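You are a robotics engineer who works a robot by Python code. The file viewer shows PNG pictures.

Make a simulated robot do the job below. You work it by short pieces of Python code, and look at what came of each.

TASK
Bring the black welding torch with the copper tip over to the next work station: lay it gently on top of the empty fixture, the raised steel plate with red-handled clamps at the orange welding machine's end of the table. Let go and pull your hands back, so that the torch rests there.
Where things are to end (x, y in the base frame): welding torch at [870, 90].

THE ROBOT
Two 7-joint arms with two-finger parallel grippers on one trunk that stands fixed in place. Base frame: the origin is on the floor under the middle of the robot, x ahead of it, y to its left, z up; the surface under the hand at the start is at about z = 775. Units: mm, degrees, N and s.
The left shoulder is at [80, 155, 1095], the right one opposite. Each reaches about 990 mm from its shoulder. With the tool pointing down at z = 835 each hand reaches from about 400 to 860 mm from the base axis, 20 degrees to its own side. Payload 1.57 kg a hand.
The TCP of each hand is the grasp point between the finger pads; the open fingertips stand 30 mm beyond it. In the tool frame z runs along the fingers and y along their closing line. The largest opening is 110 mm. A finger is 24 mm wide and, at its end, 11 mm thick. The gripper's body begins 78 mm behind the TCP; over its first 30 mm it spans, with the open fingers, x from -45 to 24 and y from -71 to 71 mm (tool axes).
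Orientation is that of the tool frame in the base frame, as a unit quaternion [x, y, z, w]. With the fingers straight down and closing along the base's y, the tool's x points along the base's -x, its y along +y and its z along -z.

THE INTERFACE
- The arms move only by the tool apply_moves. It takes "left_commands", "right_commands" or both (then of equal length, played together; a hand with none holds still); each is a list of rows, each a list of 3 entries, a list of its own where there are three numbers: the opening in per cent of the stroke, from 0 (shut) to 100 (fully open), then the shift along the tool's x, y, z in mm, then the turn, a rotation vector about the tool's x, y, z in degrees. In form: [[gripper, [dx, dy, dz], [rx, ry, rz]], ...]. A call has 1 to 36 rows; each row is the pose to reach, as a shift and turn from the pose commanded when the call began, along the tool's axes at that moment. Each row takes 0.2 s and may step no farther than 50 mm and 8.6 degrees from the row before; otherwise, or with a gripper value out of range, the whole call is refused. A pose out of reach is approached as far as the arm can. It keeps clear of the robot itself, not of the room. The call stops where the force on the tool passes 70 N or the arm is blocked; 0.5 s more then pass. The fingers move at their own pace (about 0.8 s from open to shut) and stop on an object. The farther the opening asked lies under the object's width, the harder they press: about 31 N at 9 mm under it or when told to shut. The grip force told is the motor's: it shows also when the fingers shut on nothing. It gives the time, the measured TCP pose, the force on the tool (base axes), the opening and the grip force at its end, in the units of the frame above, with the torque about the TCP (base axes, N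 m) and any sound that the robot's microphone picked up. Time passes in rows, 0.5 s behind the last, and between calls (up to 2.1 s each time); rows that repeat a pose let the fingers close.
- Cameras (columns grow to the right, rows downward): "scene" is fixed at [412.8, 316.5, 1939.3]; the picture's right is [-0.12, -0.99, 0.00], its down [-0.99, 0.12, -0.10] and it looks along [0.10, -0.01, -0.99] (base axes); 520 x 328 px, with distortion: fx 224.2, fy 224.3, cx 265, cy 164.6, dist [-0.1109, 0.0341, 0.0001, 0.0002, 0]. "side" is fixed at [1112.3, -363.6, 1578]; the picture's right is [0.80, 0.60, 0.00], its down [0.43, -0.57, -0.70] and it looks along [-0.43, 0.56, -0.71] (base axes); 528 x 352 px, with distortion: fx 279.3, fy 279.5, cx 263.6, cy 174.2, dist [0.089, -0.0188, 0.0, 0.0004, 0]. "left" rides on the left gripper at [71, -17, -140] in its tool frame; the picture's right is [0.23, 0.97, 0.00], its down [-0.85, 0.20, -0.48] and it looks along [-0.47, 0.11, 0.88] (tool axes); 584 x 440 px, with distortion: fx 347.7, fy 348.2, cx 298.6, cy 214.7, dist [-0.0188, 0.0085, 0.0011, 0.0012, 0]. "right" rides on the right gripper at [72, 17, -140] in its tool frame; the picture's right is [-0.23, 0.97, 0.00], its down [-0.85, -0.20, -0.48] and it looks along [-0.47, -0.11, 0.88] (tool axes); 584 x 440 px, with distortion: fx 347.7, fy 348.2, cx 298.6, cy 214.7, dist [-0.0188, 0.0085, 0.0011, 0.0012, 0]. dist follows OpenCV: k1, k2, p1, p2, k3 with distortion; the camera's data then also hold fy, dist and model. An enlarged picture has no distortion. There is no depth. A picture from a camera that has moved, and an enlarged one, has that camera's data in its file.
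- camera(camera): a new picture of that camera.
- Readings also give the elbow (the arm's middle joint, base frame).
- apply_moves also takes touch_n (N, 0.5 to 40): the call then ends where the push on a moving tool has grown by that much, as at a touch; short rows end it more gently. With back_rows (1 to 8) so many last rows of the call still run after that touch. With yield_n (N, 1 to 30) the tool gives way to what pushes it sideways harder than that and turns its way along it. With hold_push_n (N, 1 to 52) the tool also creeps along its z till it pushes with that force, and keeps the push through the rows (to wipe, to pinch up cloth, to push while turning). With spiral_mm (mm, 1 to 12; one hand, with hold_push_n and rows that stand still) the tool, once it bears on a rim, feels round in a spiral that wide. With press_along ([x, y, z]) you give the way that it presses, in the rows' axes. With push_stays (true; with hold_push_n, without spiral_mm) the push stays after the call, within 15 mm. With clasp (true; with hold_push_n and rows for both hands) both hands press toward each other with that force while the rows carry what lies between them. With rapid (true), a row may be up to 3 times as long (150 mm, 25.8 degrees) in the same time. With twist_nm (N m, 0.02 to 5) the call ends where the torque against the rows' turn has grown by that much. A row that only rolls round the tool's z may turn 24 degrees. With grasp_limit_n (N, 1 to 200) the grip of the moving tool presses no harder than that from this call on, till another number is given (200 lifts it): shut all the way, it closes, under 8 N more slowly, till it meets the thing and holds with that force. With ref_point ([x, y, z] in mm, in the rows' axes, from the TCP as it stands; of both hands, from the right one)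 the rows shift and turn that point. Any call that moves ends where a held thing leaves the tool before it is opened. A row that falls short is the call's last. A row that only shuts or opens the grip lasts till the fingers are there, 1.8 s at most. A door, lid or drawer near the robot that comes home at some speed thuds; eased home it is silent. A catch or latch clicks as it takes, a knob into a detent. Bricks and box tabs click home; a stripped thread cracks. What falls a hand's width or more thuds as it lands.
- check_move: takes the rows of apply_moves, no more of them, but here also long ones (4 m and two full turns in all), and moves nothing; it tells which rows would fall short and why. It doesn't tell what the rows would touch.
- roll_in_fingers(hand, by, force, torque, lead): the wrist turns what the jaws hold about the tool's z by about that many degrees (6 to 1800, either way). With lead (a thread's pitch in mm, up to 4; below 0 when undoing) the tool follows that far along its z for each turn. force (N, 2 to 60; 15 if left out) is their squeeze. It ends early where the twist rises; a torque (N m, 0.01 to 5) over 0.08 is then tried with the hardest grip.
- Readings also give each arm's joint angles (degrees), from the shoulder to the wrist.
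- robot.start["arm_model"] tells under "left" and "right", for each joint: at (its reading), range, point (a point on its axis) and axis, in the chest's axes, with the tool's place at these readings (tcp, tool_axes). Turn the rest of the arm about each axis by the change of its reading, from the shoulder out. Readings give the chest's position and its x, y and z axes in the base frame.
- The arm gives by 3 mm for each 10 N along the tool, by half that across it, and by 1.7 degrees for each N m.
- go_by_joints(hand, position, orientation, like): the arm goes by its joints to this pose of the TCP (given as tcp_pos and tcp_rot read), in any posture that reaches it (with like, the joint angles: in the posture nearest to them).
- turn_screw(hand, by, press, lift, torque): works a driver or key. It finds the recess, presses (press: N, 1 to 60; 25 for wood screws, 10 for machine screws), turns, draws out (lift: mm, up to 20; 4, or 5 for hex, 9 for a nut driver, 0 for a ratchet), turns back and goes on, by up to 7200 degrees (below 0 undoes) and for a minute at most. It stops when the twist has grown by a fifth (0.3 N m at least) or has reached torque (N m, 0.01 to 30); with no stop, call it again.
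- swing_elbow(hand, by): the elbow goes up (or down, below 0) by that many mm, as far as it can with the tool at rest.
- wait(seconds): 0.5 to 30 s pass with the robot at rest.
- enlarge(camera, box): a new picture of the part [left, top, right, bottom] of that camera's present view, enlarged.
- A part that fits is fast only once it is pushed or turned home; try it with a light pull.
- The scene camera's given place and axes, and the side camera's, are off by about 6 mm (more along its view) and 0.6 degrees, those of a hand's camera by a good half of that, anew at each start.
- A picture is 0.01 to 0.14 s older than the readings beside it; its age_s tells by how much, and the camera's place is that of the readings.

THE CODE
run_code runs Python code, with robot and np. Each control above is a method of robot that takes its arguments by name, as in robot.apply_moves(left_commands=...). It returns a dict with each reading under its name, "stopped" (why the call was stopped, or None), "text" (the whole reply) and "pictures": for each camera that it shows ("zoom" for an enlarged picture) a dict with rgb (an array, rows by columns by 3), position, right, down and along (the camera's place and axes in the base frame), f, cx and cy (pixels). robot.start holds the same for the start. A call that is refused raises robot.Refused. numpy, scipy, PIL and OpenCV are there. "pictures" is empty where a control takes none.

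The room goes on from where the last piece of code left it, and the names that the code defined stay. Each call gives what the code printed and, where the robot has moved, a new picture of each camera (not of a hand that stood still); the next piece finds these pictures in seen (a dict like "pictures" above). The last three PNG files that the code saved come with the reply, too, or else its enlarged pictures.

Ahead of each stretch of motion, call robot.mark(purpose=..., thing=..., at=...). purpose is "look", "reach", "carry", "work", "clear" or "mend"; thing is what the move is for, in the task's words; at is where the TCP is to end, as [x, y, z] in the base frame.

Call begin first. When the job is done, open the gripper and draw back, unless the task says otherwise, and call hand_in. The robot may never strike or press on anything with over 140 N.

Request:
begin()

```text
The code runs in /workdir/runs/start0.
time: 0.0
left_tcp_pos: [90.9, 599.4, 1084.7]
left_tcp_rot: [0.0, 1.0, -0.001, -0.001]
left_force: [-0.2, -0.4, -0.3]
left_torque: [0.01, -0.01, -0.04]
left_opening: 109.9
left_grasp_force: 0.1
left_joint angles: [72.6, 3.4, -17.1, 107.6, 1.2, 60.0, -90.1]
left_elbow: [86.5, 277.5, 1470.6]
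right_tcp_pos: [621.2, 22.4, 1078.6]
right_tcp_rot: [-0.001, 1.0, -0.002, -0.001]
right_force: [-0.9, -0.6, 0.5]
right_torque: [0.02, 0.01, -0.01]
right_opening: 110.2
right_grasp_force: 0.0
right_joint angles: [-20.9, 33.0, 0.7, 81.7, -9.6, 68.8, 25.2]
right_elbow: [310.3, -117.2, 1413.3]
chest position: [82.9, 2.4, 1093.4]
chest axes: [[1.0, 0.0, -0.0024], [0.0, 1.0, -0.0012], [0.0024, 0.0012, 1.0]]
at 0 s; pictures: scene, right, left, side
```

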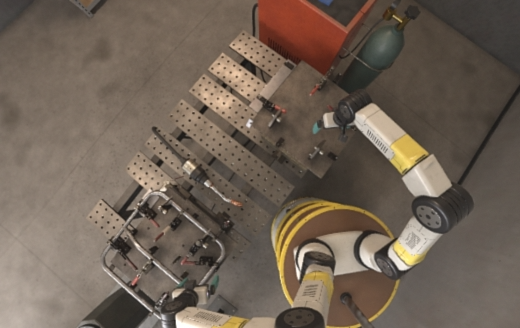

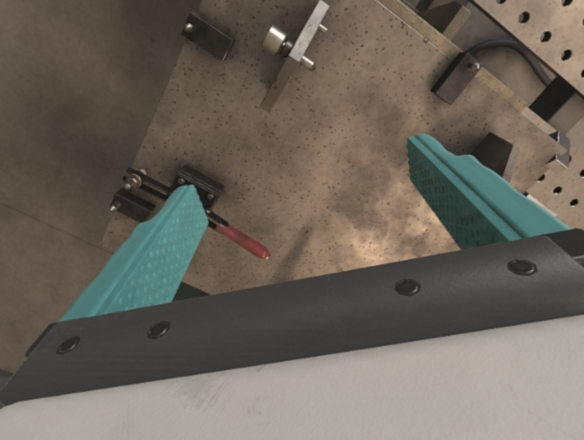

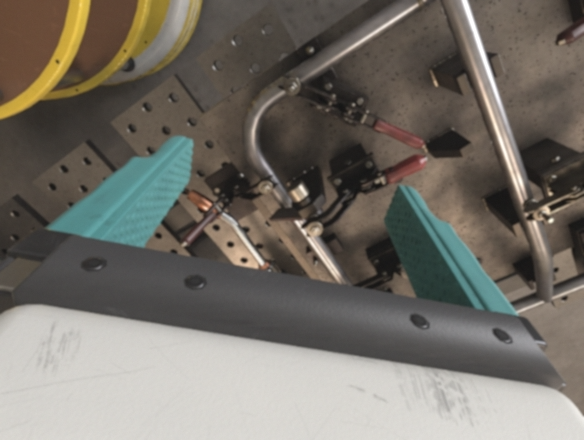

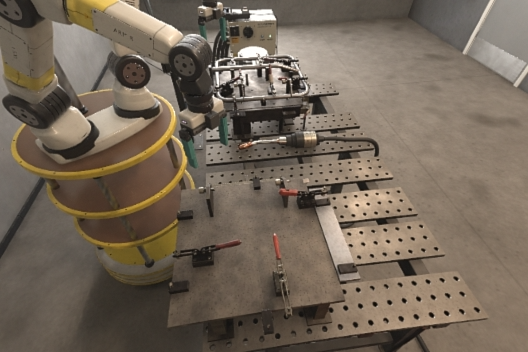

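```python
from PIL import Image
print(robot.start.keys())
print(robot.start['arm_model'])
for k,v in robot.start['pictures'].items():
    print(k,{a:b for a,b in v.items() if a!='rgb'})
Z={}
def zoom(cam,box,name):
    r=robot.enlarge(camera=cam,box=box)
    p=r['pictures']['zoom']; Z[name]=p
    Image.fromarray(p['rgb']).save(name+'.png')
    print(name,p['rgb'].shape,{a:b for a,b in p.items() if a!='rgb'})
    return p
zoom('scene',[140,110,260,220],'s_t')
zoom('side',[225,110,395,190],'d_t')
zoom('scene',[230,50,370,190],'s_f')
```

```text
dict_keys(['stopped', 'text', 'time', 'left_tcp_pos', 'left_tcp_rot', 'left_force', 'left_torque', 'left_opening', 'left_grasp_force', 'left_joint angles', 'left_elbow', 'right_tcp_pos', 'right_tcp_rot', 'right_force', 'right_torque', 'right_opening', 'right_grasp_force', 'right_joint angles', 'right_elbow', 'chest position', 'chest axes', 'pictures', 'arm_model'])
{'left': {'at': [72.58, 3.41, -17.14, 107.6, 1.18, 59.97, -90.12], 'range': [[-129.0, 129.0], [-84.0, 118.0], [-147.0, 147.0], [2.0, 147.0], [-164.0, 164.0], [-115.0, 115.0], [-172.0, 172.0]], 'point': [[-2.2, 129.9, -147.6], [-2.6, 153.6, 0.5], [-0.8, 178.8, 115.4], [3.7, 275.1, 375.3], [4.3, 390.8, 353.2], [4.3, 595.7, 235.1], [4.5, 595.8, 165.1]], 'axis': [[-0.0023, 0.1581, 0.9874], [-0.954, 0.2956, -0.0496], [-0.0155, -0.2138, -0.9767], [-0.9999, 0.0081, 0.0141], [0.0001, -0.8665, 0.4992], [-1.0, -0.0022, -0.0037], [-0.0037, -0.0014, 1.0]], 'slides': [False, False, False, False, False, False, False], 'tcp': [5.2, 596.1, -7.9], 'tool_axes': [[-1.0, -0.0001, -0.0037], [-0.0001, 1.0, 0.0014], [0.0037, 0.0014, -1.0]]}, 'right': {'at': [-20.89, 33.03, 0.7, 81.72, -9.57, 68.83, 25.22], 'range': [[-129.0, 129.0], [-84.0, 118.0], [-147.0, 147.0], [2.0, 147.0], [-164.0, 164.0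], [-115.0, 115.0], [-172.0, 172.0]], 'point': [[-2.2, -132.3, -147.9], [-2.6, -156.3, 0.1], [57.1, -149.6, 101.3], [226.4, -118.7, 318.6], [335.5, -74.4, 314.3], [535.3, 19.7, 229.8], [535.5, 19.8, 159.8]], 'axis': [[0.0023, 0.1605, -0.987], [-0.3569, 0.9222, 0.1491], [0.5073, 0.0573, 0.8599], [-0.3664, 0.9174, 0.1551], [0.8449, 0.3979, -0.3574], [-0.4261, 0.9047, -0.0003], [0.0037, 0.0015, -1.0]], 'slides': [False, False, False, False, False, False, False], 'tcp': [536.2, 20.0, -13.2], 'tool_axes': [[-1.0, 0.0001, -0.0037], [0.0001, 1.0, 0.0015], [0.0037, 0.0015, -1.0]]}}
scene {'position': array([ 412.8,  316.5, 1939.3]), 'right': array([-0.1172, -0.9931,  0.    ]), 'down': array([-0.988 ,  0.1166, -0.1015]), 'along': array([ 0.1008, -0.0119, -0.9948]), 'f': 224.2, 'cx': 265.0, 'cy': 164.6, 'fy': 224.3, 'dist': array([-1.109e-01,  3.410e-02,  1.000e-04,  2.000e-04,  0.000e+00]), 'model': 'radial', 'age_s': 0.12}
right {'position': array([ 550.7,   38.6, 1217.6]), 'right': array([ 0.228 ,  0.9736, -0.0024]), 'down': array([ 0.8551, -0.1991,  0.4788]), 'along': array([ 0.4657, -0.1112, -0.878 ]), 'f': 347.7, 'cx': 298.6, 'cy': 214.7, 'fy': 348.2, 'dist': array([-0.0188,  0.0085,  0.0011,  0.0012,  0.    ]), 'model': 'radial', 'age_s': 0.109}
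left {'position': array([  20.7,  583.6, 1224.4]), 'right': array([-2.265e-01,  9.740e-01, -8.000e-04]), 'down': array([0.8562, 0.1995, 0.4766]), 'along': array([ 0.4644,  0.1074, -0.8791]), 'f': 347.7, 'cx': 298.6, 'cy': 214.7, 'fy': 348.2, 'dist': array([-0.0188,  0.0085,  0.0011,  0.0012,  0.    ]), 'model': 'radial', 'age_s': 0.121}
side {'position': array([1112.3, -363.6, 1578. ]), 'right': array([0.7968, 0.6043, 0.    ]), 'down': array([ 0.4294, -0.5662, -0.7036]), 'along': array([-0.4252,  0.5606, -0.7106]), 'f': 279.3, 'cx': 263.6, 'cy': 174.2, 'fy': 279.5, 'dist': array([ 0.089 , -0.0188,  0.    ,  0.0004,  0.    ]), 'model': 'radial', 'age_s': 0.114}
s_t (327, 520, 3) {'position': array([ 412.8,  316.5, 1939.3]), 'right': array([-0.1172, -0.9931,  0.    ]), 'down': array([-0.988 ,  0.1166, -0.1015]), 'along': array([ 0.1008, -0.0119, -0.9948]), 'f': 641.9, 'cx': 453.3, 'cy': 162.4, 'age_s': 0.12}
d_t (354, 528, 3) {'position': array([1112.3, -363.6, 1578. ]), 'right': array([0.7968, 0.6043, 0.    ]), 'down': array([ 0.4294, -0.5662, -0.7036]), 'along': array([-0.4252,  0.5606, -0.7106]), 'f': 880.5, 'cx': 121.4, 'cy': 252.7, 'age_s': 0.114}
s_f (327, 520, 3) {'position': array([ 412.8,  316.5, 1939.3]), 'right': array([-0.1172, -0.9931,  0.    ]), 'down': array([-0.988 ,  0.1166, -0.1015]), 'along': array([ 0.1008, -0.0119, -0.9948]), 'f': 501.1, 'cx': 176.9, 'cy': 269.2, 'age_s': 0.12}
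at 0 s; pictures: s_t.png, d_t.png, s_f.png
```

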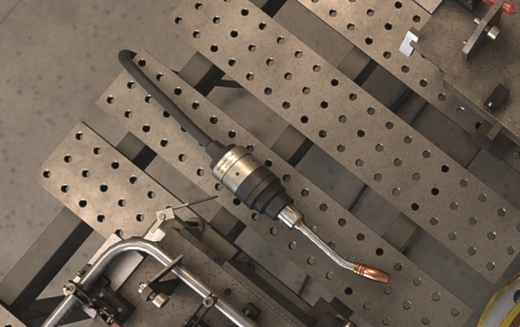

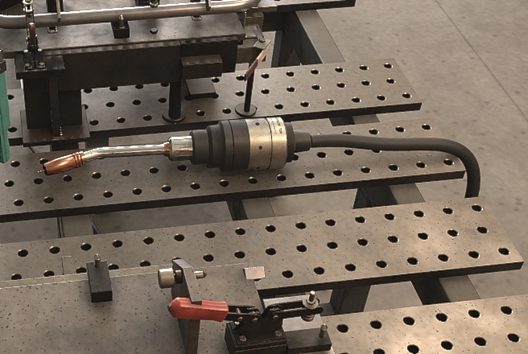

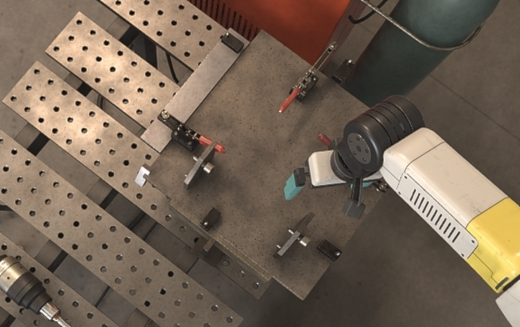

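```python
zoom('side',[330,115,420,175],'d_h')
zoom('side',[150,165,400,350],'d_f')
zoom('scene',[140,115,195,160],'s_h')
```

```text
d_h (354, 528, 3) {'position': array([1112.3, -363.6, 1578. ]), 'right': array([0.7968, 0.6043, 0.    ]), 'down': array([ 0.4294, -0.5662, -0.7036]), 'along': array([-0.4252,  0.5606, -0.7106]), 'f': 1665.0, 'cx': -386.7, 'cy': 349.3, 'age_s': 0.114}
d_f (354, 528, 3) {'position': array([1112.3, -363.6, 1578. ]), 'right': array([0.7968, 0.6043, 0.    ]), 'down': array([ 0.4294, -0.5662, -0.7036]), 'along': array([-0.4252,  0.5606, -0.7106]), 'f': 550.9, 'cx': 242.7, 'cy': 18.0, 'age_s': 0.114}
s_h (327, 520, 3) {'position': array([ 412.8,  316.5, 1939.3]), 'right': array([-0.1172, -0.9931,  0.    ]), 'down': array([-0.988 ,  0.1166, -0.1015]), 'along': array([ 0.1008, -0.0119, -0.9948]), 'f': 1565.1, 'cx': 960.9, 'cy': 359.6, 'age_s': 0.12}
at 0 s; pictures: d_h.png, d_f.png, s_h.png
```

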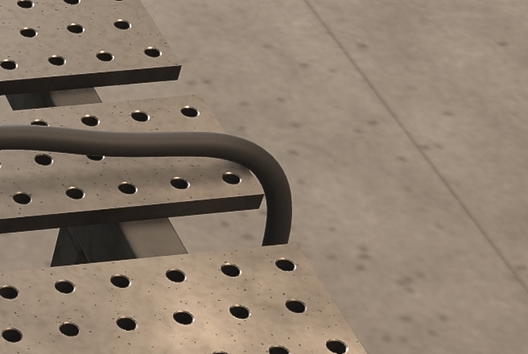

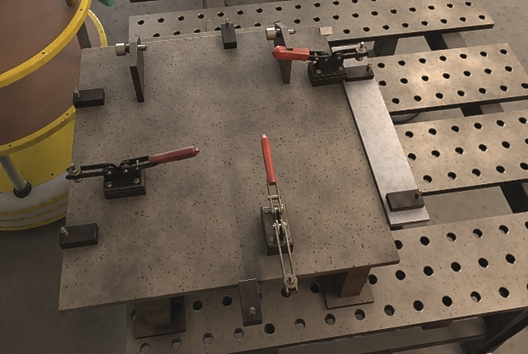

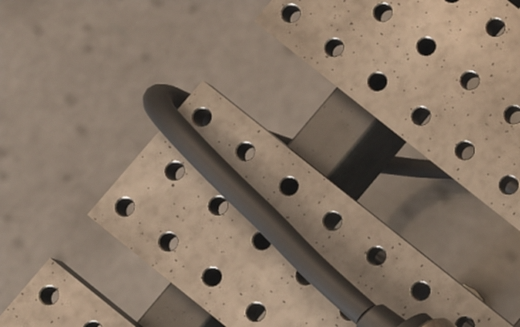

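```python
zoom('scene',[130,0,330,150],'s_w')
zoom('side',[330,130,528,352],'d_w')
zoom('scene',[172,150,252,215],'s_b')
```

```text
s_w (327, 520, 3) {'position': array([ 412.8,  316.5, 1939.3]), 'right': array([-0.1172, -0.9931,  0.    ]), 'down': array([-0.988 ,  0.1166, -0.1015]), 'along': array([ 0.1008, -0.0119, -0.9948]), 'f': 447.2, 'cx': 337.3, 'cy': 356.6, 'age_s': 0.12}
d_w (354, 528, 3) {'position': array([1112.3, -363.6, 1578. ]), 'right': array([0.7968, 0.6043, 0.    ]), 'down': array([ 0.4294, -0.5662, -0.7036]), 'along': array([-0.4252,  0.5606, -0.7106]), 'f': 458.9, 'cx': 102.1, 'cy': 71.9, 'age_s': 0.114}
s_b (327, 520, 3) {'position': array([ 412.8,  316.5, 1939.3]), 'right': array([-0.1172, -0.9931,  0.    ]), 'down': array([-0.988 ,  0.1166, -0.1015]), 'along': array([ 0.1008, -0.0119, -0.9948]), 'f': 1104.6, 'cx': 526.9, 'cy': 73.1, 'age_s': 0.12}
at 0 s; pictures: s_w.png, d_w.png, s_b.png
```

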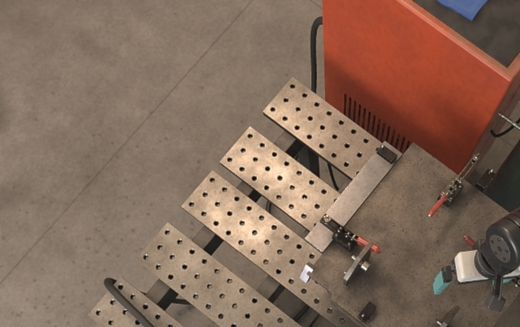

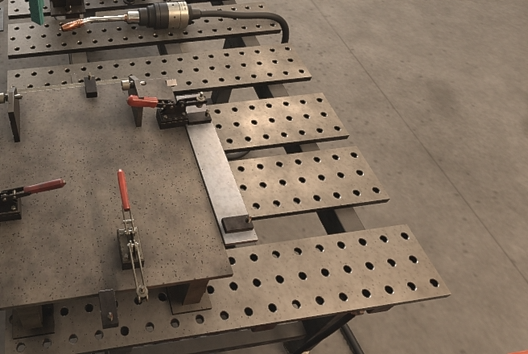

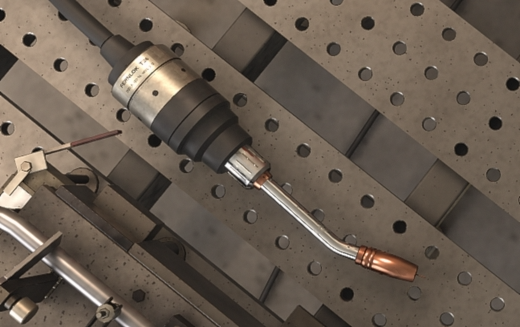

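```python
import cv2
def ray(p,u,v):
    if 'dist' in p and p.get('dist') is not None:
        K=np.array([[p['f'],0,p['cx']],[0,p.get('fy',p['f']),p['cy']],[0,0,1]])
        x,y=cv2.undistortPoints(np.array([[[u,v]]],float),K,np.array(p['dist'])).ravel()
    else:
        x=(u-p['cx'])/p['f'];y=(v-p['cy'])/p['f']
    d=np.array(p['right'])*x+np.array(p['down'])*y+np.array(p['along'])
    return np.array(p['position'],float),d/np.linalg.norm(d)
def tri(*obs):
    A=np.zeros((3,3));b=np.zeros(3);rs=[]
    for p,u,v in obs:
        if isinstance(p,str):p=Z[p]
        o,d=ray(p,u,v);M=np.eye(3)-np.outer(d,d);A+=M;b+=M@o;rs.append((o,M))
    X=np.linalg.solve(A,b)
    return X.round(1),[round(float(np.linalg.norm(M@(X-o))),1) for o,M in rs]
def onz(p,u,v,z):
    if isinstance(p,str):p=Z[p]
    o,d=ray(p,u,v);return (o+d*(z-o[2])/d[2]).round(1)
def proj(p,X):
    if isinstance(p,str):p=Z[p]
    X=np.atleast_2d(np.array(X,float))-p['position']
    c=np.c_[X@p['right'],X@p['down'],X@p['along']]
    K=np.array([[p['f'],0,p['cx']],[0,p.get('fy',p['f']),p['cy']],[0,0,1]])
    return cv2.projectPoints(c,np.zeros(3),np.zeros(3),K,np.array(p.get('dist',np.zeros(5)),float))[0].reshape(-1,2)
print('tip',tri(('s_b',416,272),('d_t',44,168)))
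print('nozzle start',tri(('s_b',358,255),('d_t',81,158)))
print('neck start',tri(('s_b',264,180),('d_t',166,149)))
print('body front',tri(('s_b',233,155),('d_t',192,146)))
print('strain end',tri(('s_b',107,42),('d_t',311,141)))
print('slat corner',tri(('s_h',205,82),('d_h',263,195)))
print('slat corner',tri(('s_h',88,215),('d_h',209,95)))
print('slat corner',tri(('s_h',52,258),('d_h',181,66)))
print('plate corner',tri(('s_f',263,30),('d_f',399,262)))
print('plate corner',tri(('s_f',303,299),('d_f',81,48)))
print('red tip',tri(('s_f',280,111),('d_f',265,136)))
print('red tip',tri(('s_f',226,150),('d_f',274,51)))
print('red tip',tri(('s_f',321,136),('d_f',197,150)))
```

```text
tip (array([329.2, 456.2, 639.8]), [0.3, 0.3])
nozzle start (array([355.6, 521.9, 631.6]), [0.6, 0.6])
neck start (array([456.9, 623.8, 634.6]), [1.6, 1.6])
body front (array([489.6, 656.1, 636.5]), [0.6, 0.6])
strain end (array([642.4, 795.1, 632.4]), [1.8, 1.8])
slat corner (array([874.7, 936.4, 588. ]), [2.0, 2.0])
slat corner (array([ 770.9, 1049.9,  586.1]), [5.3, 5.3])
slat corner (array([ 732.3, 1078.9,  589.2]), [1.4, 1.4])
plate corner (array([1103.6,   20.5,  758.9]), [2.1, 2.1])
plate corner (array([426.8,  17.7, 769.3]), [1.1, 1.1])
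red tip (array([855.4,  29.9, 845.4]), [1.4, 1.4])
red tip (array([774.4, 166.6, 863.8]), [2.8, 2.8])
red tip (array([787.1, -53. , 845.6]), [2.4, 2.4])
at 0 s; pictures: none, as the robot has not moved
```

```python
def ortho(p,x0,x1,y0,y1,z,s=1.5,grid=100):
    if isinstance(p,str):p=Z[p]
    W=int((y1-y0)*s);H=int((x1-x0)*s)
    jj,ii=np.meshgrid(np.arange(W),np.arange(H))
    P=np.c_[(x1-ii/s).ravel(),(y1-jj/s).ravel(),np.full(W*H,z)]
    uv=proj(p,P).reshape(H,W,2).astype(np.float32)
    im=cv2.remap(p['rgb'],uv[...,0],uv[...,1],cv2.INTER_CUBIC)
    im=np.ascontiguousarray((255*(im/255.)**0.75).astype(np.uint8))
    if grid:
      for x in range(int(np.ceil(x0/grid))*grid,int(x1)+1,grid):
        i=int((x1-x)*s);cv2.line(im,(0,i),(W,i),(0,255,255),1);cv2.putText(im,'x%d'%x,(2,i-2),0,0.45,(255,255,0),1)
      for y in range(int(np.ceil(y0/grid))*grid,int(y1)+1,grid):
        j=int((y1-y)*s);cv2.line(im,(j,0),(j,H),(0,255,255),1);cv2.putText(im,'y%d'%y,(j+2,12),0,0.45,(255,255,0),1)
    return im
zoom('scene',[240,55,340,135],'s_f2')
im=ortho('s_f',400,1150,-350,420,772,1.2)
cv2.circle(im,(int((420-90)*1.2),int((1150-870)*1.2)),6,(0,255,0),2)
Image.fromarray(im).save('o1.png')
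im=ortho('d_f',400,1150,-350,420,772,1.2)
cv2.circle(im,(int((420-90)*1.2),int((1150-870)*1.2)),6,(0,255,0),2)
Image.fromarray(im).save('o2.png')
Image.fromarray(ortho('s_b',300,700,420,860,634,2,50)).save('o3.png')
```

```text
s_f2 (327, 520, 3) {'position': array([ 412.8,  316.5, 1939.3]), 'right': array([-0.1172, -0.9931,  0.    ]), 'down': array([-0.988 ,  0.1166, -0.1015]), 'along': array([ 0.1008, -0.0119, -0.9948]), 'f': 873.6, 'cx': 158.3, 'cy': 443.0, 'age_s': 0.12}
at 0 s; pictures: o1.png, o2.png, o3.png
```

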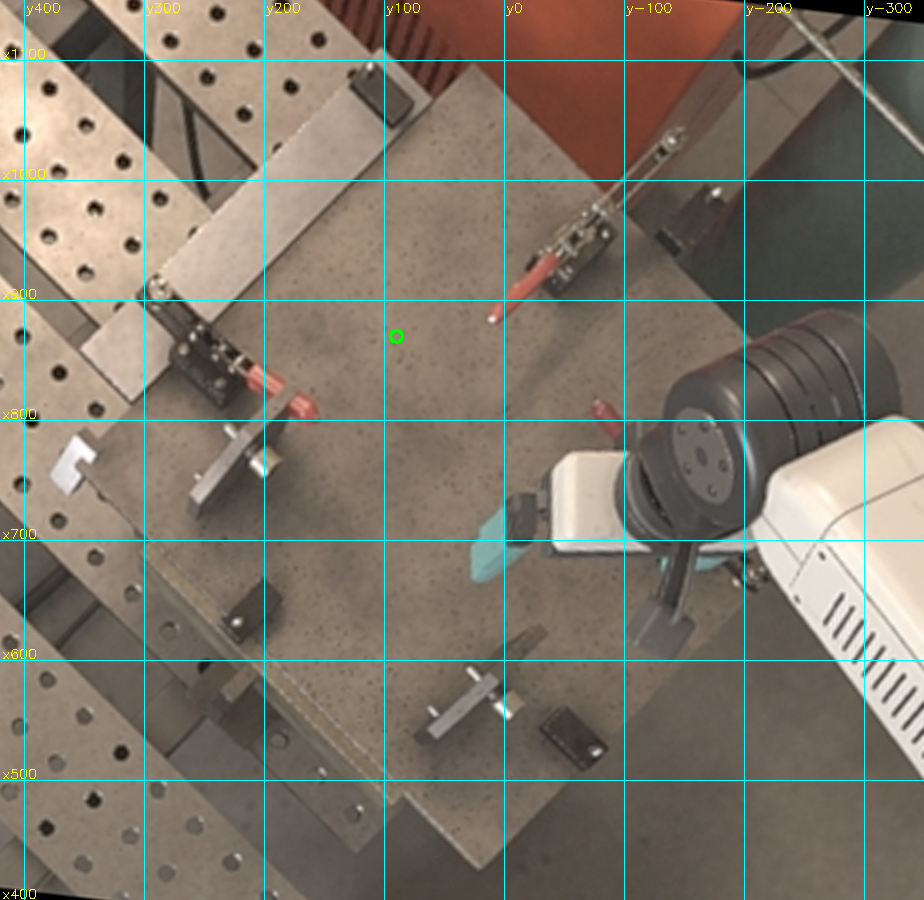

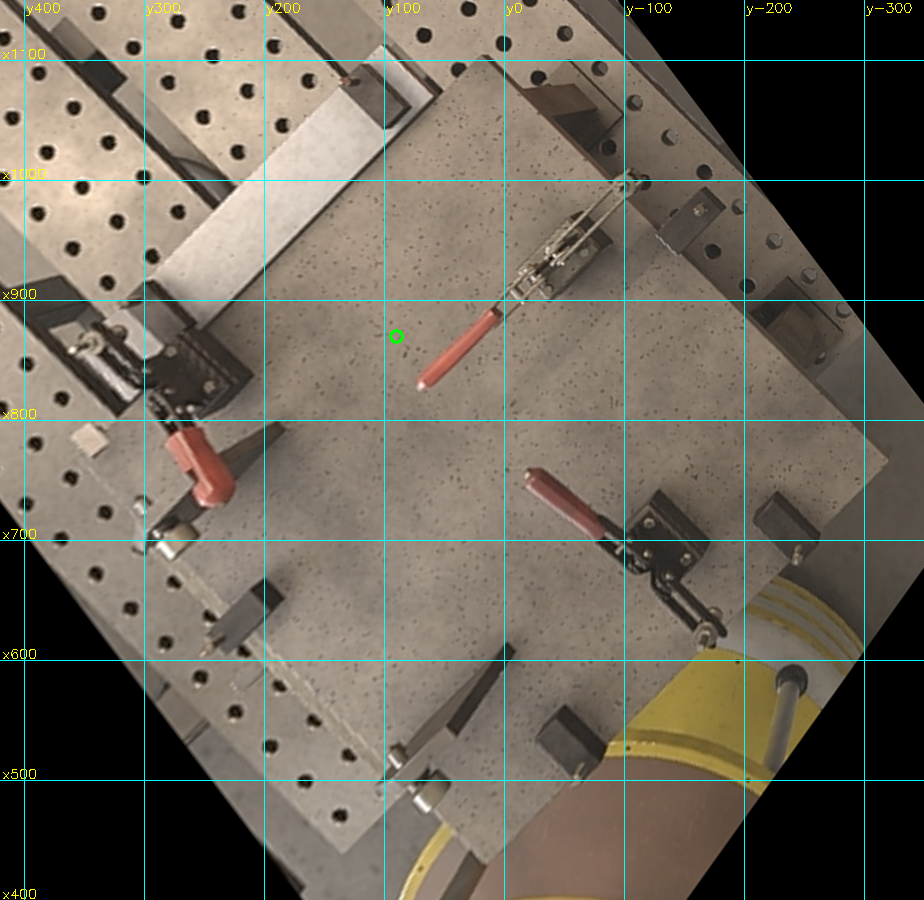

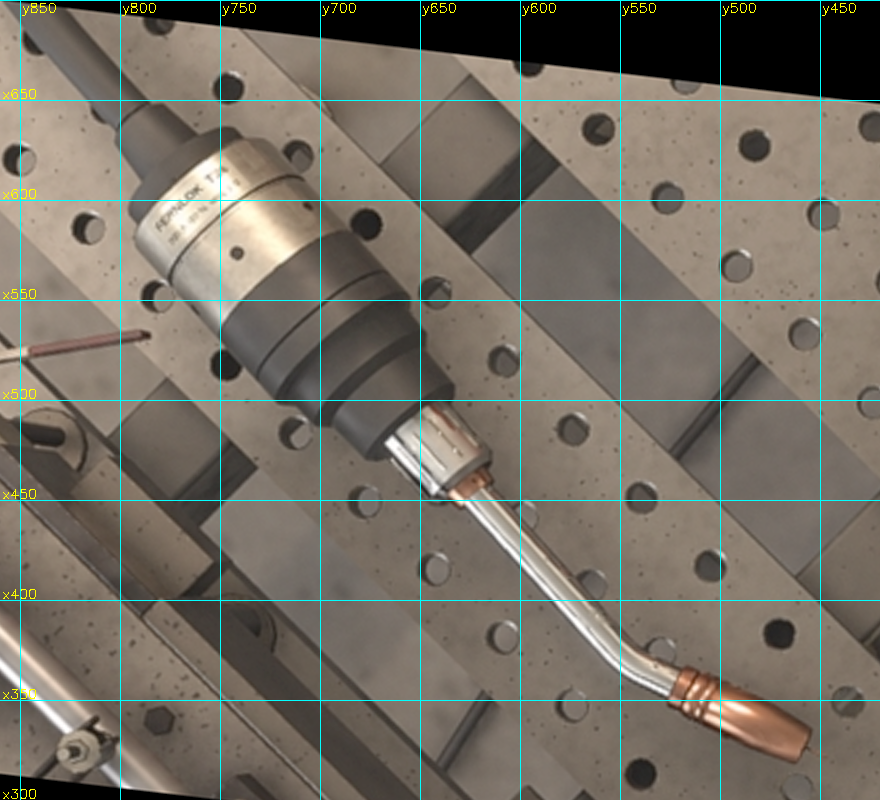

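```python
zoom('side',[262,100,350,159],'d_g')
zoom('scene',[150,152,237,207],'s_g')
zoom('scene',[245,85,332,140],'s_c')
```

```text
d_g (354, 528, 3) {'position': array([1112.3, -363.6, 1578. ]), 'right': array([0.7968, 0.6043, 0.    ]), 'down': array([ 0.4294, -0.5662, -0.7036]), 'along': array([-0.4252,  0.5606, -0.7106]), 'f': 1687.4, 'cx': 10.0, 'cy': 445.2, 'age_s': 0.114}
s_g (327, 520, 3) {'position': array([ 412.8,  316.5, 1939.3]), 'right': array([-0.1172, -0.9931,  0.    ]), 'down': array([-0.988 ,  0.1166, -0.1015]), 'along': array([ 0.1008, -0.0119, -0.9948]), 'f': 1285.1, 'cx': 680.8, 'cy': 75.4, 'age_s': 0.12}
s_c (327, 520, 3) {'position': array([ 412.8,  316.5, 1939.3]), 'right': array([-0.1172, -0.9931,  0.    ]), 'down': array([-0.988 ,  0.1166, -0.1015]), 'along': array([ 0.1008, -0.0119, -0.9948]), 'f': 1291.0, 'cx': 121.0, 'cy': 469.1, 'age_s': 0.12}
at 0 s; pictures: d_g.png, s_g.png, s_c.png
```

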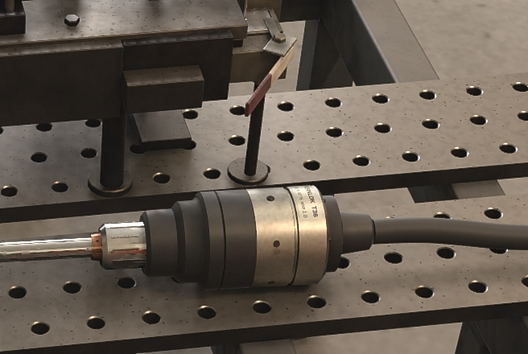

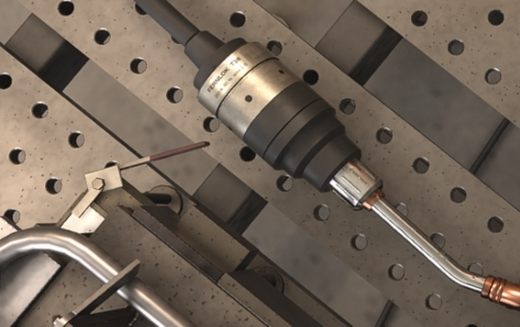

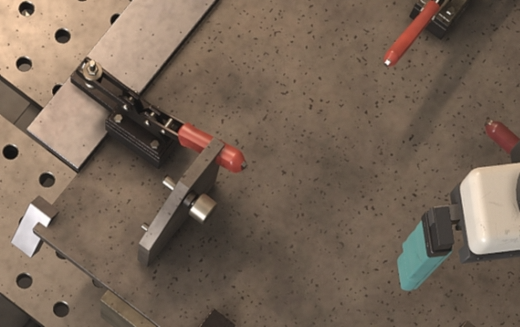

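```python
print('lever tip',tri(('s_g',208,144),('d_g',248,110)))
print('lever red start',tri(('s_g',150,159),('d_g',271,75)))
print('lever bolt',tri(('s_g',98,183),('d_g',279,38)))
print('hole1',tri(('s_g',249,98),('d_g',270,198)))
print('hole2',tri(('s_g',280,71),('d_g',276,243)))
print('strain end',tri(('s_g',193,40),('d_g',373,231)))
print('neck start',tri(('s_g',376,203),('d_g',93,246)))
print('body front',tri(('s_g',342,172),('d_g',143,243)))
# silhouettes
for n,uv in [('s_g',(241,138)),('s_g',(300,79)),('s_g',(214,115)),('s_g',(274,55))]: print(onz(n,*uv,634))
print('red1',tri(('s_c',388,63),('d_f',265,136)))
print('red3',tri(('s_c',245,166),('d_f',274,51)))
print('post top', tri(('s_c',140,246),('d_f',277,24)), tri(('s_c',146,228),('d_f',287,26)),tri(('s_c',201,208),('d_f',271,33)))
print('clamp3 bolt',tri(('s_c',91,66),('d_f',362,44)))
print('strip corner',tri(('s_c',28,130),('d_f',338,47)),tri(('s_f',231,28),('d_f',429,218)))
```

```text
lever tip (array([524.4, 750.7, 737.2]), [2.7, 2.7])
lever red start (array([516. , 803.2, 742.5]), [2.2, 2.2])
lever bolt (array([497.9, 847.8, 751.7]), [1.0, 1.0])
hole1 (array([569.5, 727.8, 676.8]), [1.5, 1.5])
hole2 (array([595.1, 700.9, 656.1]), [0.9, 0.9])
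strain end (array([641.8, 794.7, 632.4]), [2.2, 2.2])
neck start (array([453.9, 623.5, 633.7]), [2.0, 2.0])
body front (array([488.3, 653.9, 634.6]), [1.0, 1.0])
[533.9 752.1 634. ]
[586.9 687.3 634. ]
[560.5 777.5 634. ]
[614.6 711.6 634. ]
red1 (array([854.7,  29.4, 845.1]), [2.2, 2.2])
red3 (array([772.5, 168.9, 860.3]), [3.1, 3.1])
post top (array([721.2, 262.4, 819.5]), [1.0, 1.0]) (array([739.3, 259.2, 826.5]), [4.7, 4.7]) (array([741. , 208.9, 852. ]), [1.0, 1.0])
clamp3 bolt (array([882.3, 289. , 845.9]), [2.0, 2.0])
strip corner (array([839.9, 338.2, 773.6]), [20.5, 20.5]) (array([1110.7,  101.4,  771.9]), [2.3, 2.3])
at 0 s; pictures: none, as the robot has not moved
```

```python
zoom('side',[150,75,270,175],'d_r')
zoom('scene',[130,175,260,300],'s_l')
zoom('side',[180,0,320,130],'d_l')
```

```text
d_r (354, 528, 3) {'position': array([1112.3, -363.6, 1578. ]), 'right': array([0.7968, 0.6043, 0.    ]), 'down': array([ 0.4294, -0.5662, -0.7036]), 'along': array([-0.4252,  0.5606, -0.7106]), 'f': 1000.9, 'cx': 453.3, 'cy': 351.2, 'age_s': 0.114}
s_l (327, 520, 3) {'position': array([ 412.8,  316.5, 1939.3]), 'right': array([-0.1172, -0.9931,  0.    ]), 'down': array([-0.988 ,  0.1166, -0.1015]), 'along': array([ 0.1008, -0.0119, -0.9948]), 'f': 543.8, 'cx': 441.8, 'cy': -25.4, 'age_s': 0.12}
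d_l (354, 528, 3) {'position': array([1112.3, -363.6, 1578. ]), 'right': array([0.7968, 0.6043, 0.    ]), 'down': array([ 0.4294, -0.5662, -0.7036]), 'along': array([-0.4252,  0.5606, -0.7106]), 'f': 789.9, 'cx': 301.7, 'cy': 477.8, 'age_s': 0.114}
at 0 s; pictures: d_r.png, s_l.png, d_l.png
```

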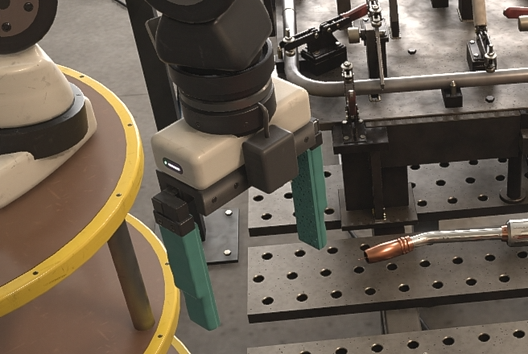

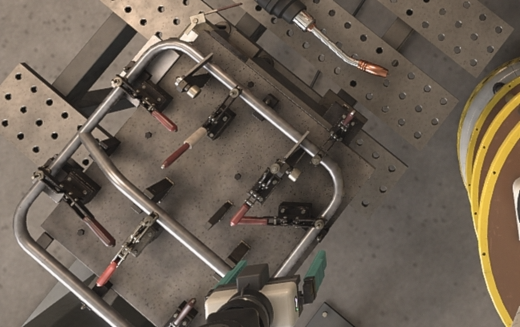

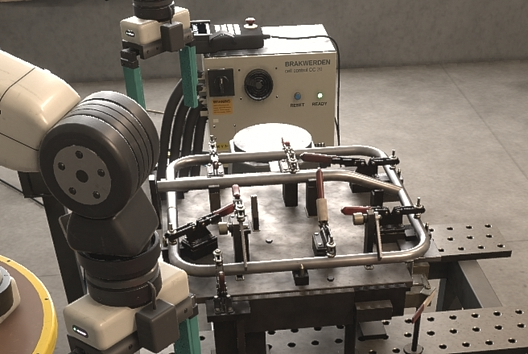

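```python
from scipy.spatial.transform import Rotation as Rot, Slerp
S=robot.start
pr=np.array(S['right_tcp_pos']);Rr=Rot.from_quat(S['right_tcp_rot'])
pl=np.array(S['left_tcp_pos']);Rl=Rot.from_quat(S['left_tcp_rot'])
def drawbox(im,p,P,R,lo,hi,col,k=1):
    import itertools
    C=np.array(list(itertools.product(*zip(lo,hi))),float)
    uv=proj(p,P+R.apply(C))*k+(k-1)/2
    for i in range(8):
        for j in range(i):
            if bin(i^j).count('1')==1: cv2.line(im,tuple(uv[i].astype(int)),tuple(uv[j].astype(int)),col,1)
im=cv2.resize(Z['d_r']['rgb'],None,fx=2,fy=2,interpolation=cv2.INTER_CUBIC)
drawbox(im,'d_r',pr,Rr,(-45,-71,-108),(24,71,-78),(255,255,0),2)
drawbox(im,'d_r',pr,Rr,(-12,-66,-78),(12,-55,30),(255,0,0),2)
drawbox(im,'d_r',pr,Rr,(-12,55,-78),(12,66,30),(255,0,0),2)
Image.fromarray(im).save('g.png')
def ori(yaw,lean,roll=0):
    return Rot.from_euler('z',yaw,degrees=True)*Rot.from_euler('x',roll,degrees=True)*Rot.from_euler('y',-lean,degrees=True)*Rot.from_quat([0,1,0,0])
print(ori(42.4,32).as_matrix().round(2))
def rows(P0,R0,poses):
    return [[float(g),R0.inv().apply(np.array(P)-P0).tolist(),np.degrees((R0.inv()*R).as_rotvec()).tolist()] for g,P,R in poses]
Rg=ori(42.4,32);Pg=np.array([554,714,636.])
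zt=Rg.apply([0,0,1])
r=robot.check_move(left_commands=rows(pl,Rl,[(100,Pg-zt*300,Rg),(100,Pg-zt*150,Rg),(100,Pg,Rg),(100,Pg+[50,-55,80],Rg),(100,[700,520,960],Rg),(100,[860,100,960],ori(34,32)),(100,[860,100,816],ori(34,32))]))
print(r['text'])
r=robot.check_move(right_commands=rows(pr,Rr,[(100,[470,-370,1090],ori(-30,0))]))
print(r['text'])
print('near clamp bolt',tri(('s_l',317,158),('d_r',347,67)))
print('near clamp handle',tri(('s_l',353,112),('d_r',352,103)))
```

```text
[[-0.63 -0.67  0.39]
 [-0.57  0.74  0.36]
 [-0.53  0.   -0.85]]
left hand would fall short: row 6, 7 (row 6: the arm would meet the other arm; short by 71.0 mm and 1.0 degrees; no clear posture reaches the last pose from here; it does with the tool turned by [-13.0, 4.0, -6.0] degrees about the base axes)
every row is in reach
near clamp bolt (array([193. , 591.2, 835.3]), [1.0, 1.0])
near clamp handle (array([274.6, 510. , 845.2]), [1.2, 1.2])
at 0 s; pictures: scene, side, g.png
```

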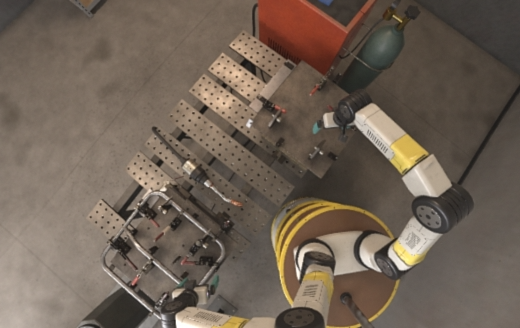

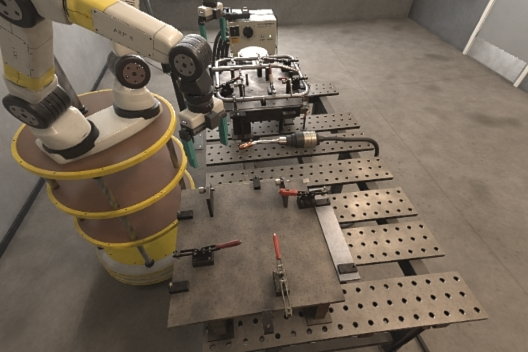

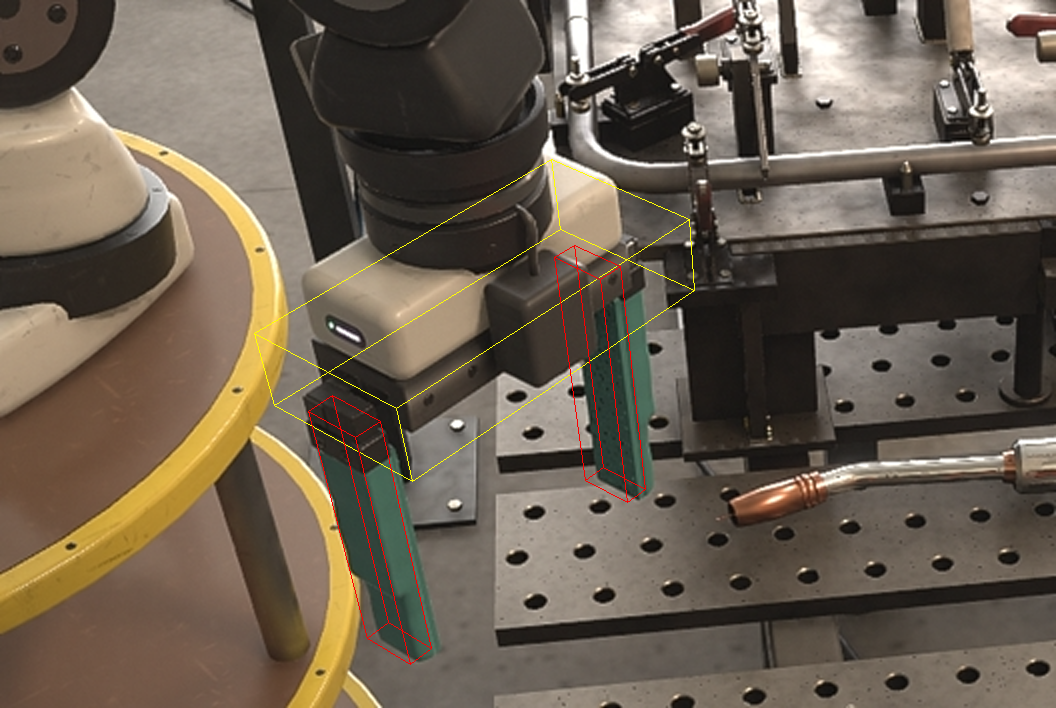

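```python
def bez(pts,n=400):
    from math import comb
    pts=np.array(pts,float);m=len(pts)-1;t=np.linspace(0,1,n)[:,None]
    return sum(comb(m,i)*t**i*(1-t)**(m-i)*pts[i] for i in range(m+1))
def along(C,fr):
    L=np.r_[0,np.cumsum(np.linalg.norm(np.diff(C,axis=0),axis=1))]
    return np.array([np.interp(np.array(fr)*L[-1],L,C[:,k]) for k in range(3)]).T
def ease(n):
    t=np.arange(1,n+1)/n;return t*t*(3-2*t)
def slerp(R0,R1,f): return R0*Rot.from_rotvec((R0.inv()*R1).as_rotvec()*float(np.clip(f,0,1)))
def show(r):
    print(r['text'])
Rg=ori(42.4,30);Pg=np.array([555,714,636.]);zt=Rg.apply([0,0,1])
Ppre=Pg-150*zt
n=24;e=ease(n)
PL=along(bez([pl,[260,550,1085],Pg-400*zt,Ppre]),e)
L=[(100,PL[i],slerp(Rl,Rg,e[i]/0.8)) for i in range(n)]
PR1=np.array([500,-310,1080.])
PRp=along(bez([pr,[600,-160,1080],PR1]),e)
Rw=[(100,PRp[i],Rr) for i in range(n)]
print(PL.round())
lc=rows(pl,Rl,L);rc=rows(pr,Rr,Rw)
c=robot.check_move(left_commands=lc,right_commands=rc);print(c['text'])
if 'every row' in c['text']:
    robot.mark(purpose='reach',thing='welding torch',at=Ppre.tolist())
    r=robot.apply_moves(left_commands=lc,right_commands=rc);show(r)
    cP,cR=Ppre,Rg
```

```text
[[  94.  599. 1085.]
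 [ 102.  596. 1085.]
 [ 114.  593. 1084.]
 [ 131.  589. 1083.]
 [ 152.  585. 1080.]
 [ 177.  581. 1076.]
 [ 203.  578. 1069.]
 [ 232.  576. 1059.]
 [ 262.  575. 1045.]
 [ 291.  577. 1029.]
 [ 320.  581. 1010.]
 [ 347.  586.  988.]
 [ 372.  592.  964.]
 [ 395.  600.  939.]
 [ 416.  609.  914.]
 [ 434.  617.  888.]
 [ 449.  626.  864.]
 [ 463.  635.  841.]
 [ 474.  643.  820.]
 [ 483.  650.  802.]
 [ 490.  655.  787.]
 [ 495.  660.  776.]
 [ 499.  662.  768.]
 [ 500.  663.  766.]]
every row is in reach
time: 6.0
left_tcp_pos: [498.8, 663.4, 766.2]
left_tcp_rot: [-0.348, 0.901, 0.096, 0.242]
left_force: [0.1, 0.5, -1.1]
left_torque: [0.01, 0.04, 0.01]
left_opening: 109.9
left_grasp_force: 0.0
left_joint angles: [56.8, 49.9, 4.9, 97.1, 24.5, -4.4, -39.6]
left_elbow: [261.4, 457.8, 1270.9]
right_tcp_pos: [498.8, -309.8, 1080.0]
right_tcp_rot: [-0.001, 1.0, -0.002, -0.001]
right_force: [-0.7, 0.0, -0.1]
right_torque: [-0.02, 0.01, 0.02]
right_opening: 110.2
right_grasp_force: 0.0
right_joint angles: [8.1, 10.2, -8.8, 107.8, -8.4, 59.7, -12.6]
right_elbow: [184.6, -234.4, 1463.3]
left joints allow a turn about the tool's z of: [300.0, -320.0]
right joints allow a turn about the tool's z of: [190.0, -160.0]
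chest position: [83.3, 2.1, 1093.4]
chest axes: [[1.0, 0.0, -0.0028], [0.0, 1.0, -0.0009], [0.0028, 0.0009, 1.0]]
at 6 s; pictures: scene, right, left, side
```

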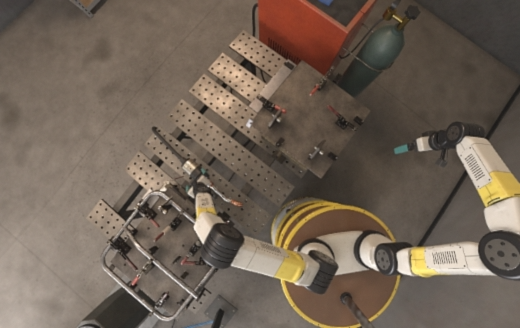

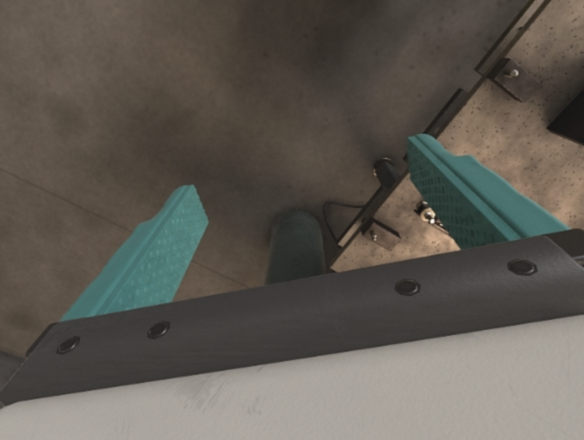

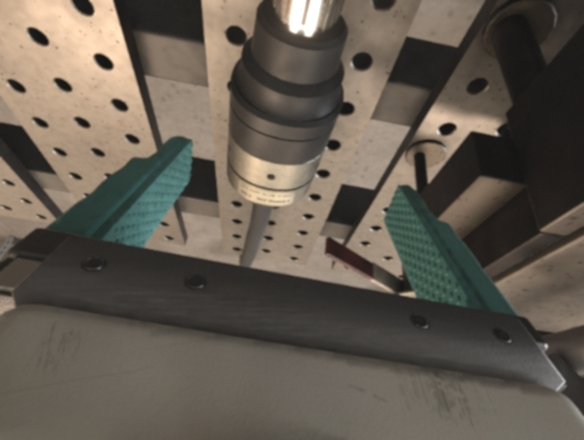

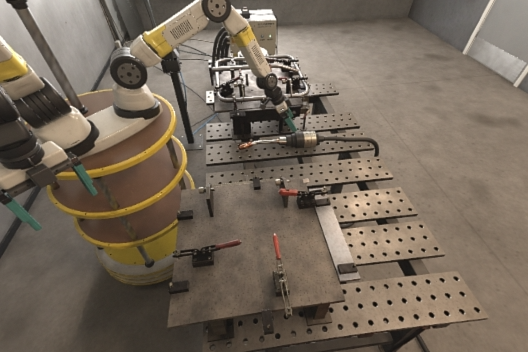

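```python
Z['l1']=seen['left']
a=np.array([np.cos(np.radians(42.4)),np.sin(np.radians(42.4)),0]);b=np.array([-a[1],a[0],0]);up=np.array([0,0,1.])
O=np.array([562,721,634.])
def circ(im,p,C,a,b,rad,col,k):
    t=np.linspace(0,2*np.pi,60)[:,None];uv=proj(p,C+rad*(np.cos(t)*b+np.sin(t)*np.cross(a,b)))*k+(k-1)/2
    cv2.polylines(im,[uv.astype(np.int32)],True,col,1)
im=cv2.resize(Z['l1']['rgb'],None,fx=2,fy=2,interpolation=cv2.INTER_CUBIC)
for s in (-43,0,60): circ(im,'l1',O+s*a,a,b,42.5,(0,255,0),2)
for X in ([524.4,750.7,737.2],[569.5,727.8,676.8],[516,803.2,742.5]):
    cv2.circle(im,tuple((proj('l1',X)[0]*2).astype(int)),4,(255,255,0),1)
Image.fromarray(im).save('l1.png')
print('hole1',tri(('s_g',249,98),('d_g',270,198),('l1',271,176)))
print('lever',tri(('s_g',208,144),('d_g',248,110),('l1',327,245)))
zoom('scene',[232,55,382,185],'s_p')
im=ortho('s_p',400,1150,-350,420,772,1.2)
Image.fromarray(im).save('o1.png')
```

```text
hole1 (array([572.8, 720.3, 683.1]), [6.8, 1.8, 6.5])
lever (array([528.7, 743.6, 742.8]), [7.5, 2.2, 6.9])
s_p (327, 520, 3) {'position': array([ 412.8,  316.5, 1939.3]), 'right': array([-0.1172, -0.9931,  0.    ]), 'down': array([-0.988 ,  0.1166, -0.1015]), 'along': array([ 0.1008, -0.0119, -0.9948]), 'f': 537.7, 'cx': 152.6, 'cy': 276.9, 'age_s': 0.098}
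at 6 s; pictures: l1.png, s_p.png, o1.png
```

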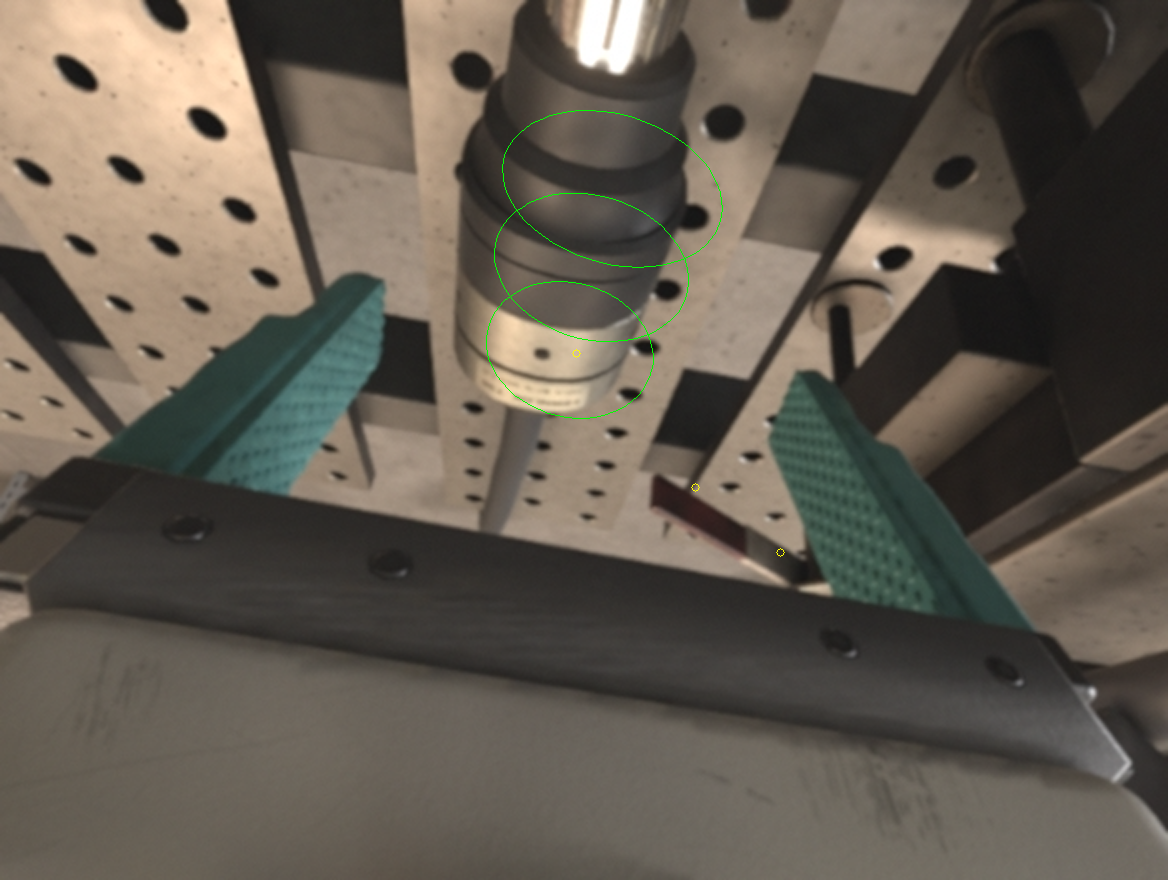

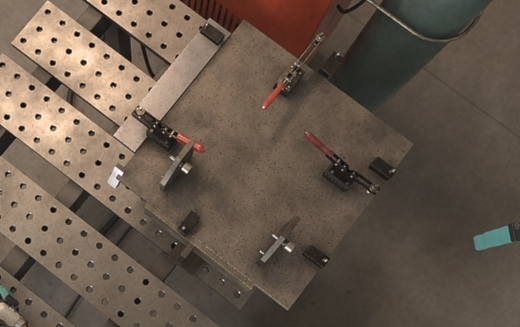

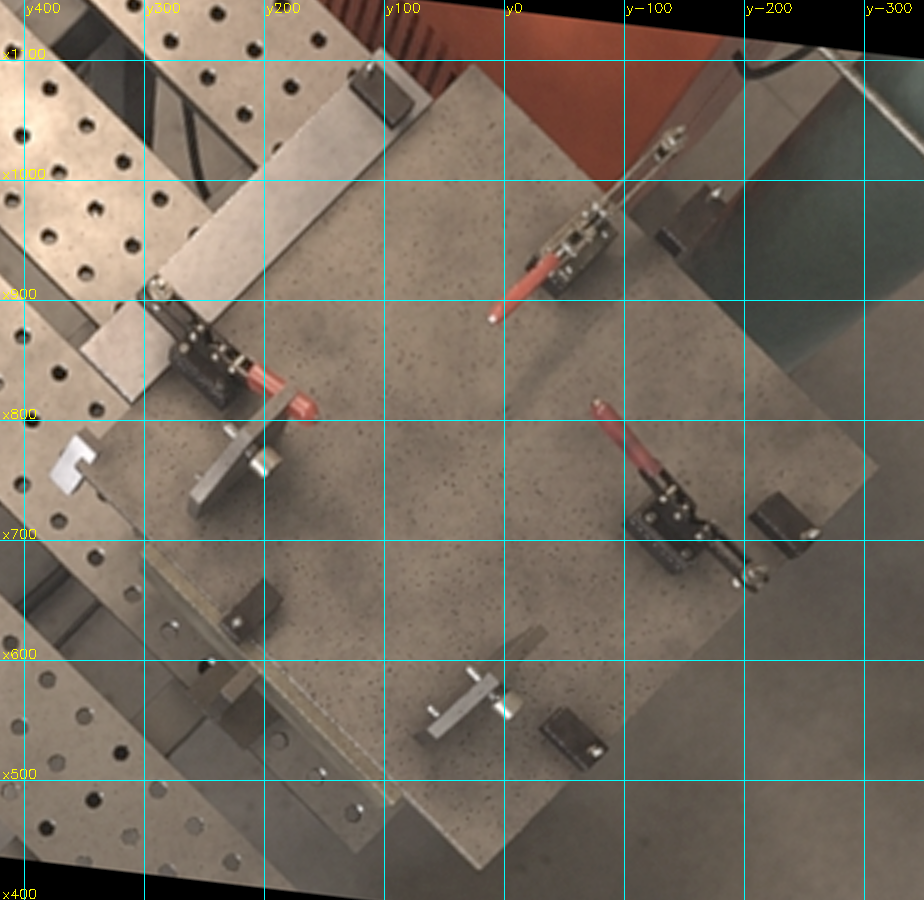

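```python
mP=np.array(r['left_tcp_pos']);mR=Rot.from_quat(r['left_tcp_rot'])
def fingers(im,p,P,R,k,w=55):
    drawbox(im,p,P,R,(-12,-w-11,-78),(12,-w,30),(255,0,0),k)
    drawbox(im,p,P,R,(-12,w,-78),(12,w+11,30),(255,0,0),k)
im=cv2.resize(Z['l1']['rgb'],None,fx=2,fy=2,interpolation=cv2.INTER_CUBIC)
fingers(im,'l1',mP,mR,2)
# silhouette fit
from scipy.optimize import least_squares
sil=[(460,200),(458,260),(456,330),(680,225),(660,280),(630,350)]
def res(x,rad):
    aa=np.array([np.cos(np.radians(x[2])),np.sin(np.radians(x[2])),0]);C=O+x[0]*b+x[1]*up;out=[]
    for u,v in sil:
        o,d=ray(Z['l1'],(u-.5)/2,(v-.5)/2);nn=np.cross(d,aa);nn/=np.linalg.norm(nn);out.append(abs((C-o)@nn)-rad)
    return out
for rad in (41,42.5,44):
    f=least_squares(res,[-10,0,42.4],args=(rad,));print(rad,f.x.round(1),np.round(f.fun,1))
for s in (-43,0,60): circ(im,'l1',O+s*a-12*b+5*up,a,b,42.5,(0,255,0),2)
Image.fromarray(im).save('l1.png')
zoom('side',[255,95,343,154],'d_g2');zoom('scene',[150,152,237,207],'s_g2')
ims=[]
for nme in ('d_g2','s_g2'):
    im=cv2.resize(Z[nme]['rgb'],None,fx=2,fy=2,interpolation=cv2.INTER_CUBIC);fingers(im,nme,mP,mR,2);Image.fromarray(im).save(nme+'.png')
```

```text
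41 [-14.7  10.5  42.3] [ 0.2  0.1 -0.2 -0.1  0.5 -0.4]
42.5 [-14.7   2.9  42.3] [ 0.2  0.1 -0.2 -0.1  0.5 -0.4]
44 [-14.6  -4.7  42.3] [ 0.2  0.1 -0.2 -0.1  0.6 -0.4]
d_g2 (354, 528, 3) {'position': array([1112.3, -363.6, 1578. ]), 'right': array([0.7968, 0.6043, 0.    ]), 'down': array([ 0.4294, -0.5662, -0.7036]), 'along': array([-0.4252,  0.5606, -0.7106]), 'f': 1687.8, 'cx': 52.0, 'cy': 475.1, 'age_s': 0.092}
s_g2 (327, 520, 3) {'position': array([ 412.8,  316.5, 1939.3]), 'right': array([-0.1172, -0.9931,  0.    ]), 'down': array([-0.988 ,  0.1166, -0.1015]), 'along': array([ 0.1008, -0.0119, -0.9948]), 'f': 1285.1, 'cx': 680.8, 'cy': 75.4, 'age_s': 0.098}
at 6 s; pictures: l1.png, d_g2.png, s_g2.png
```

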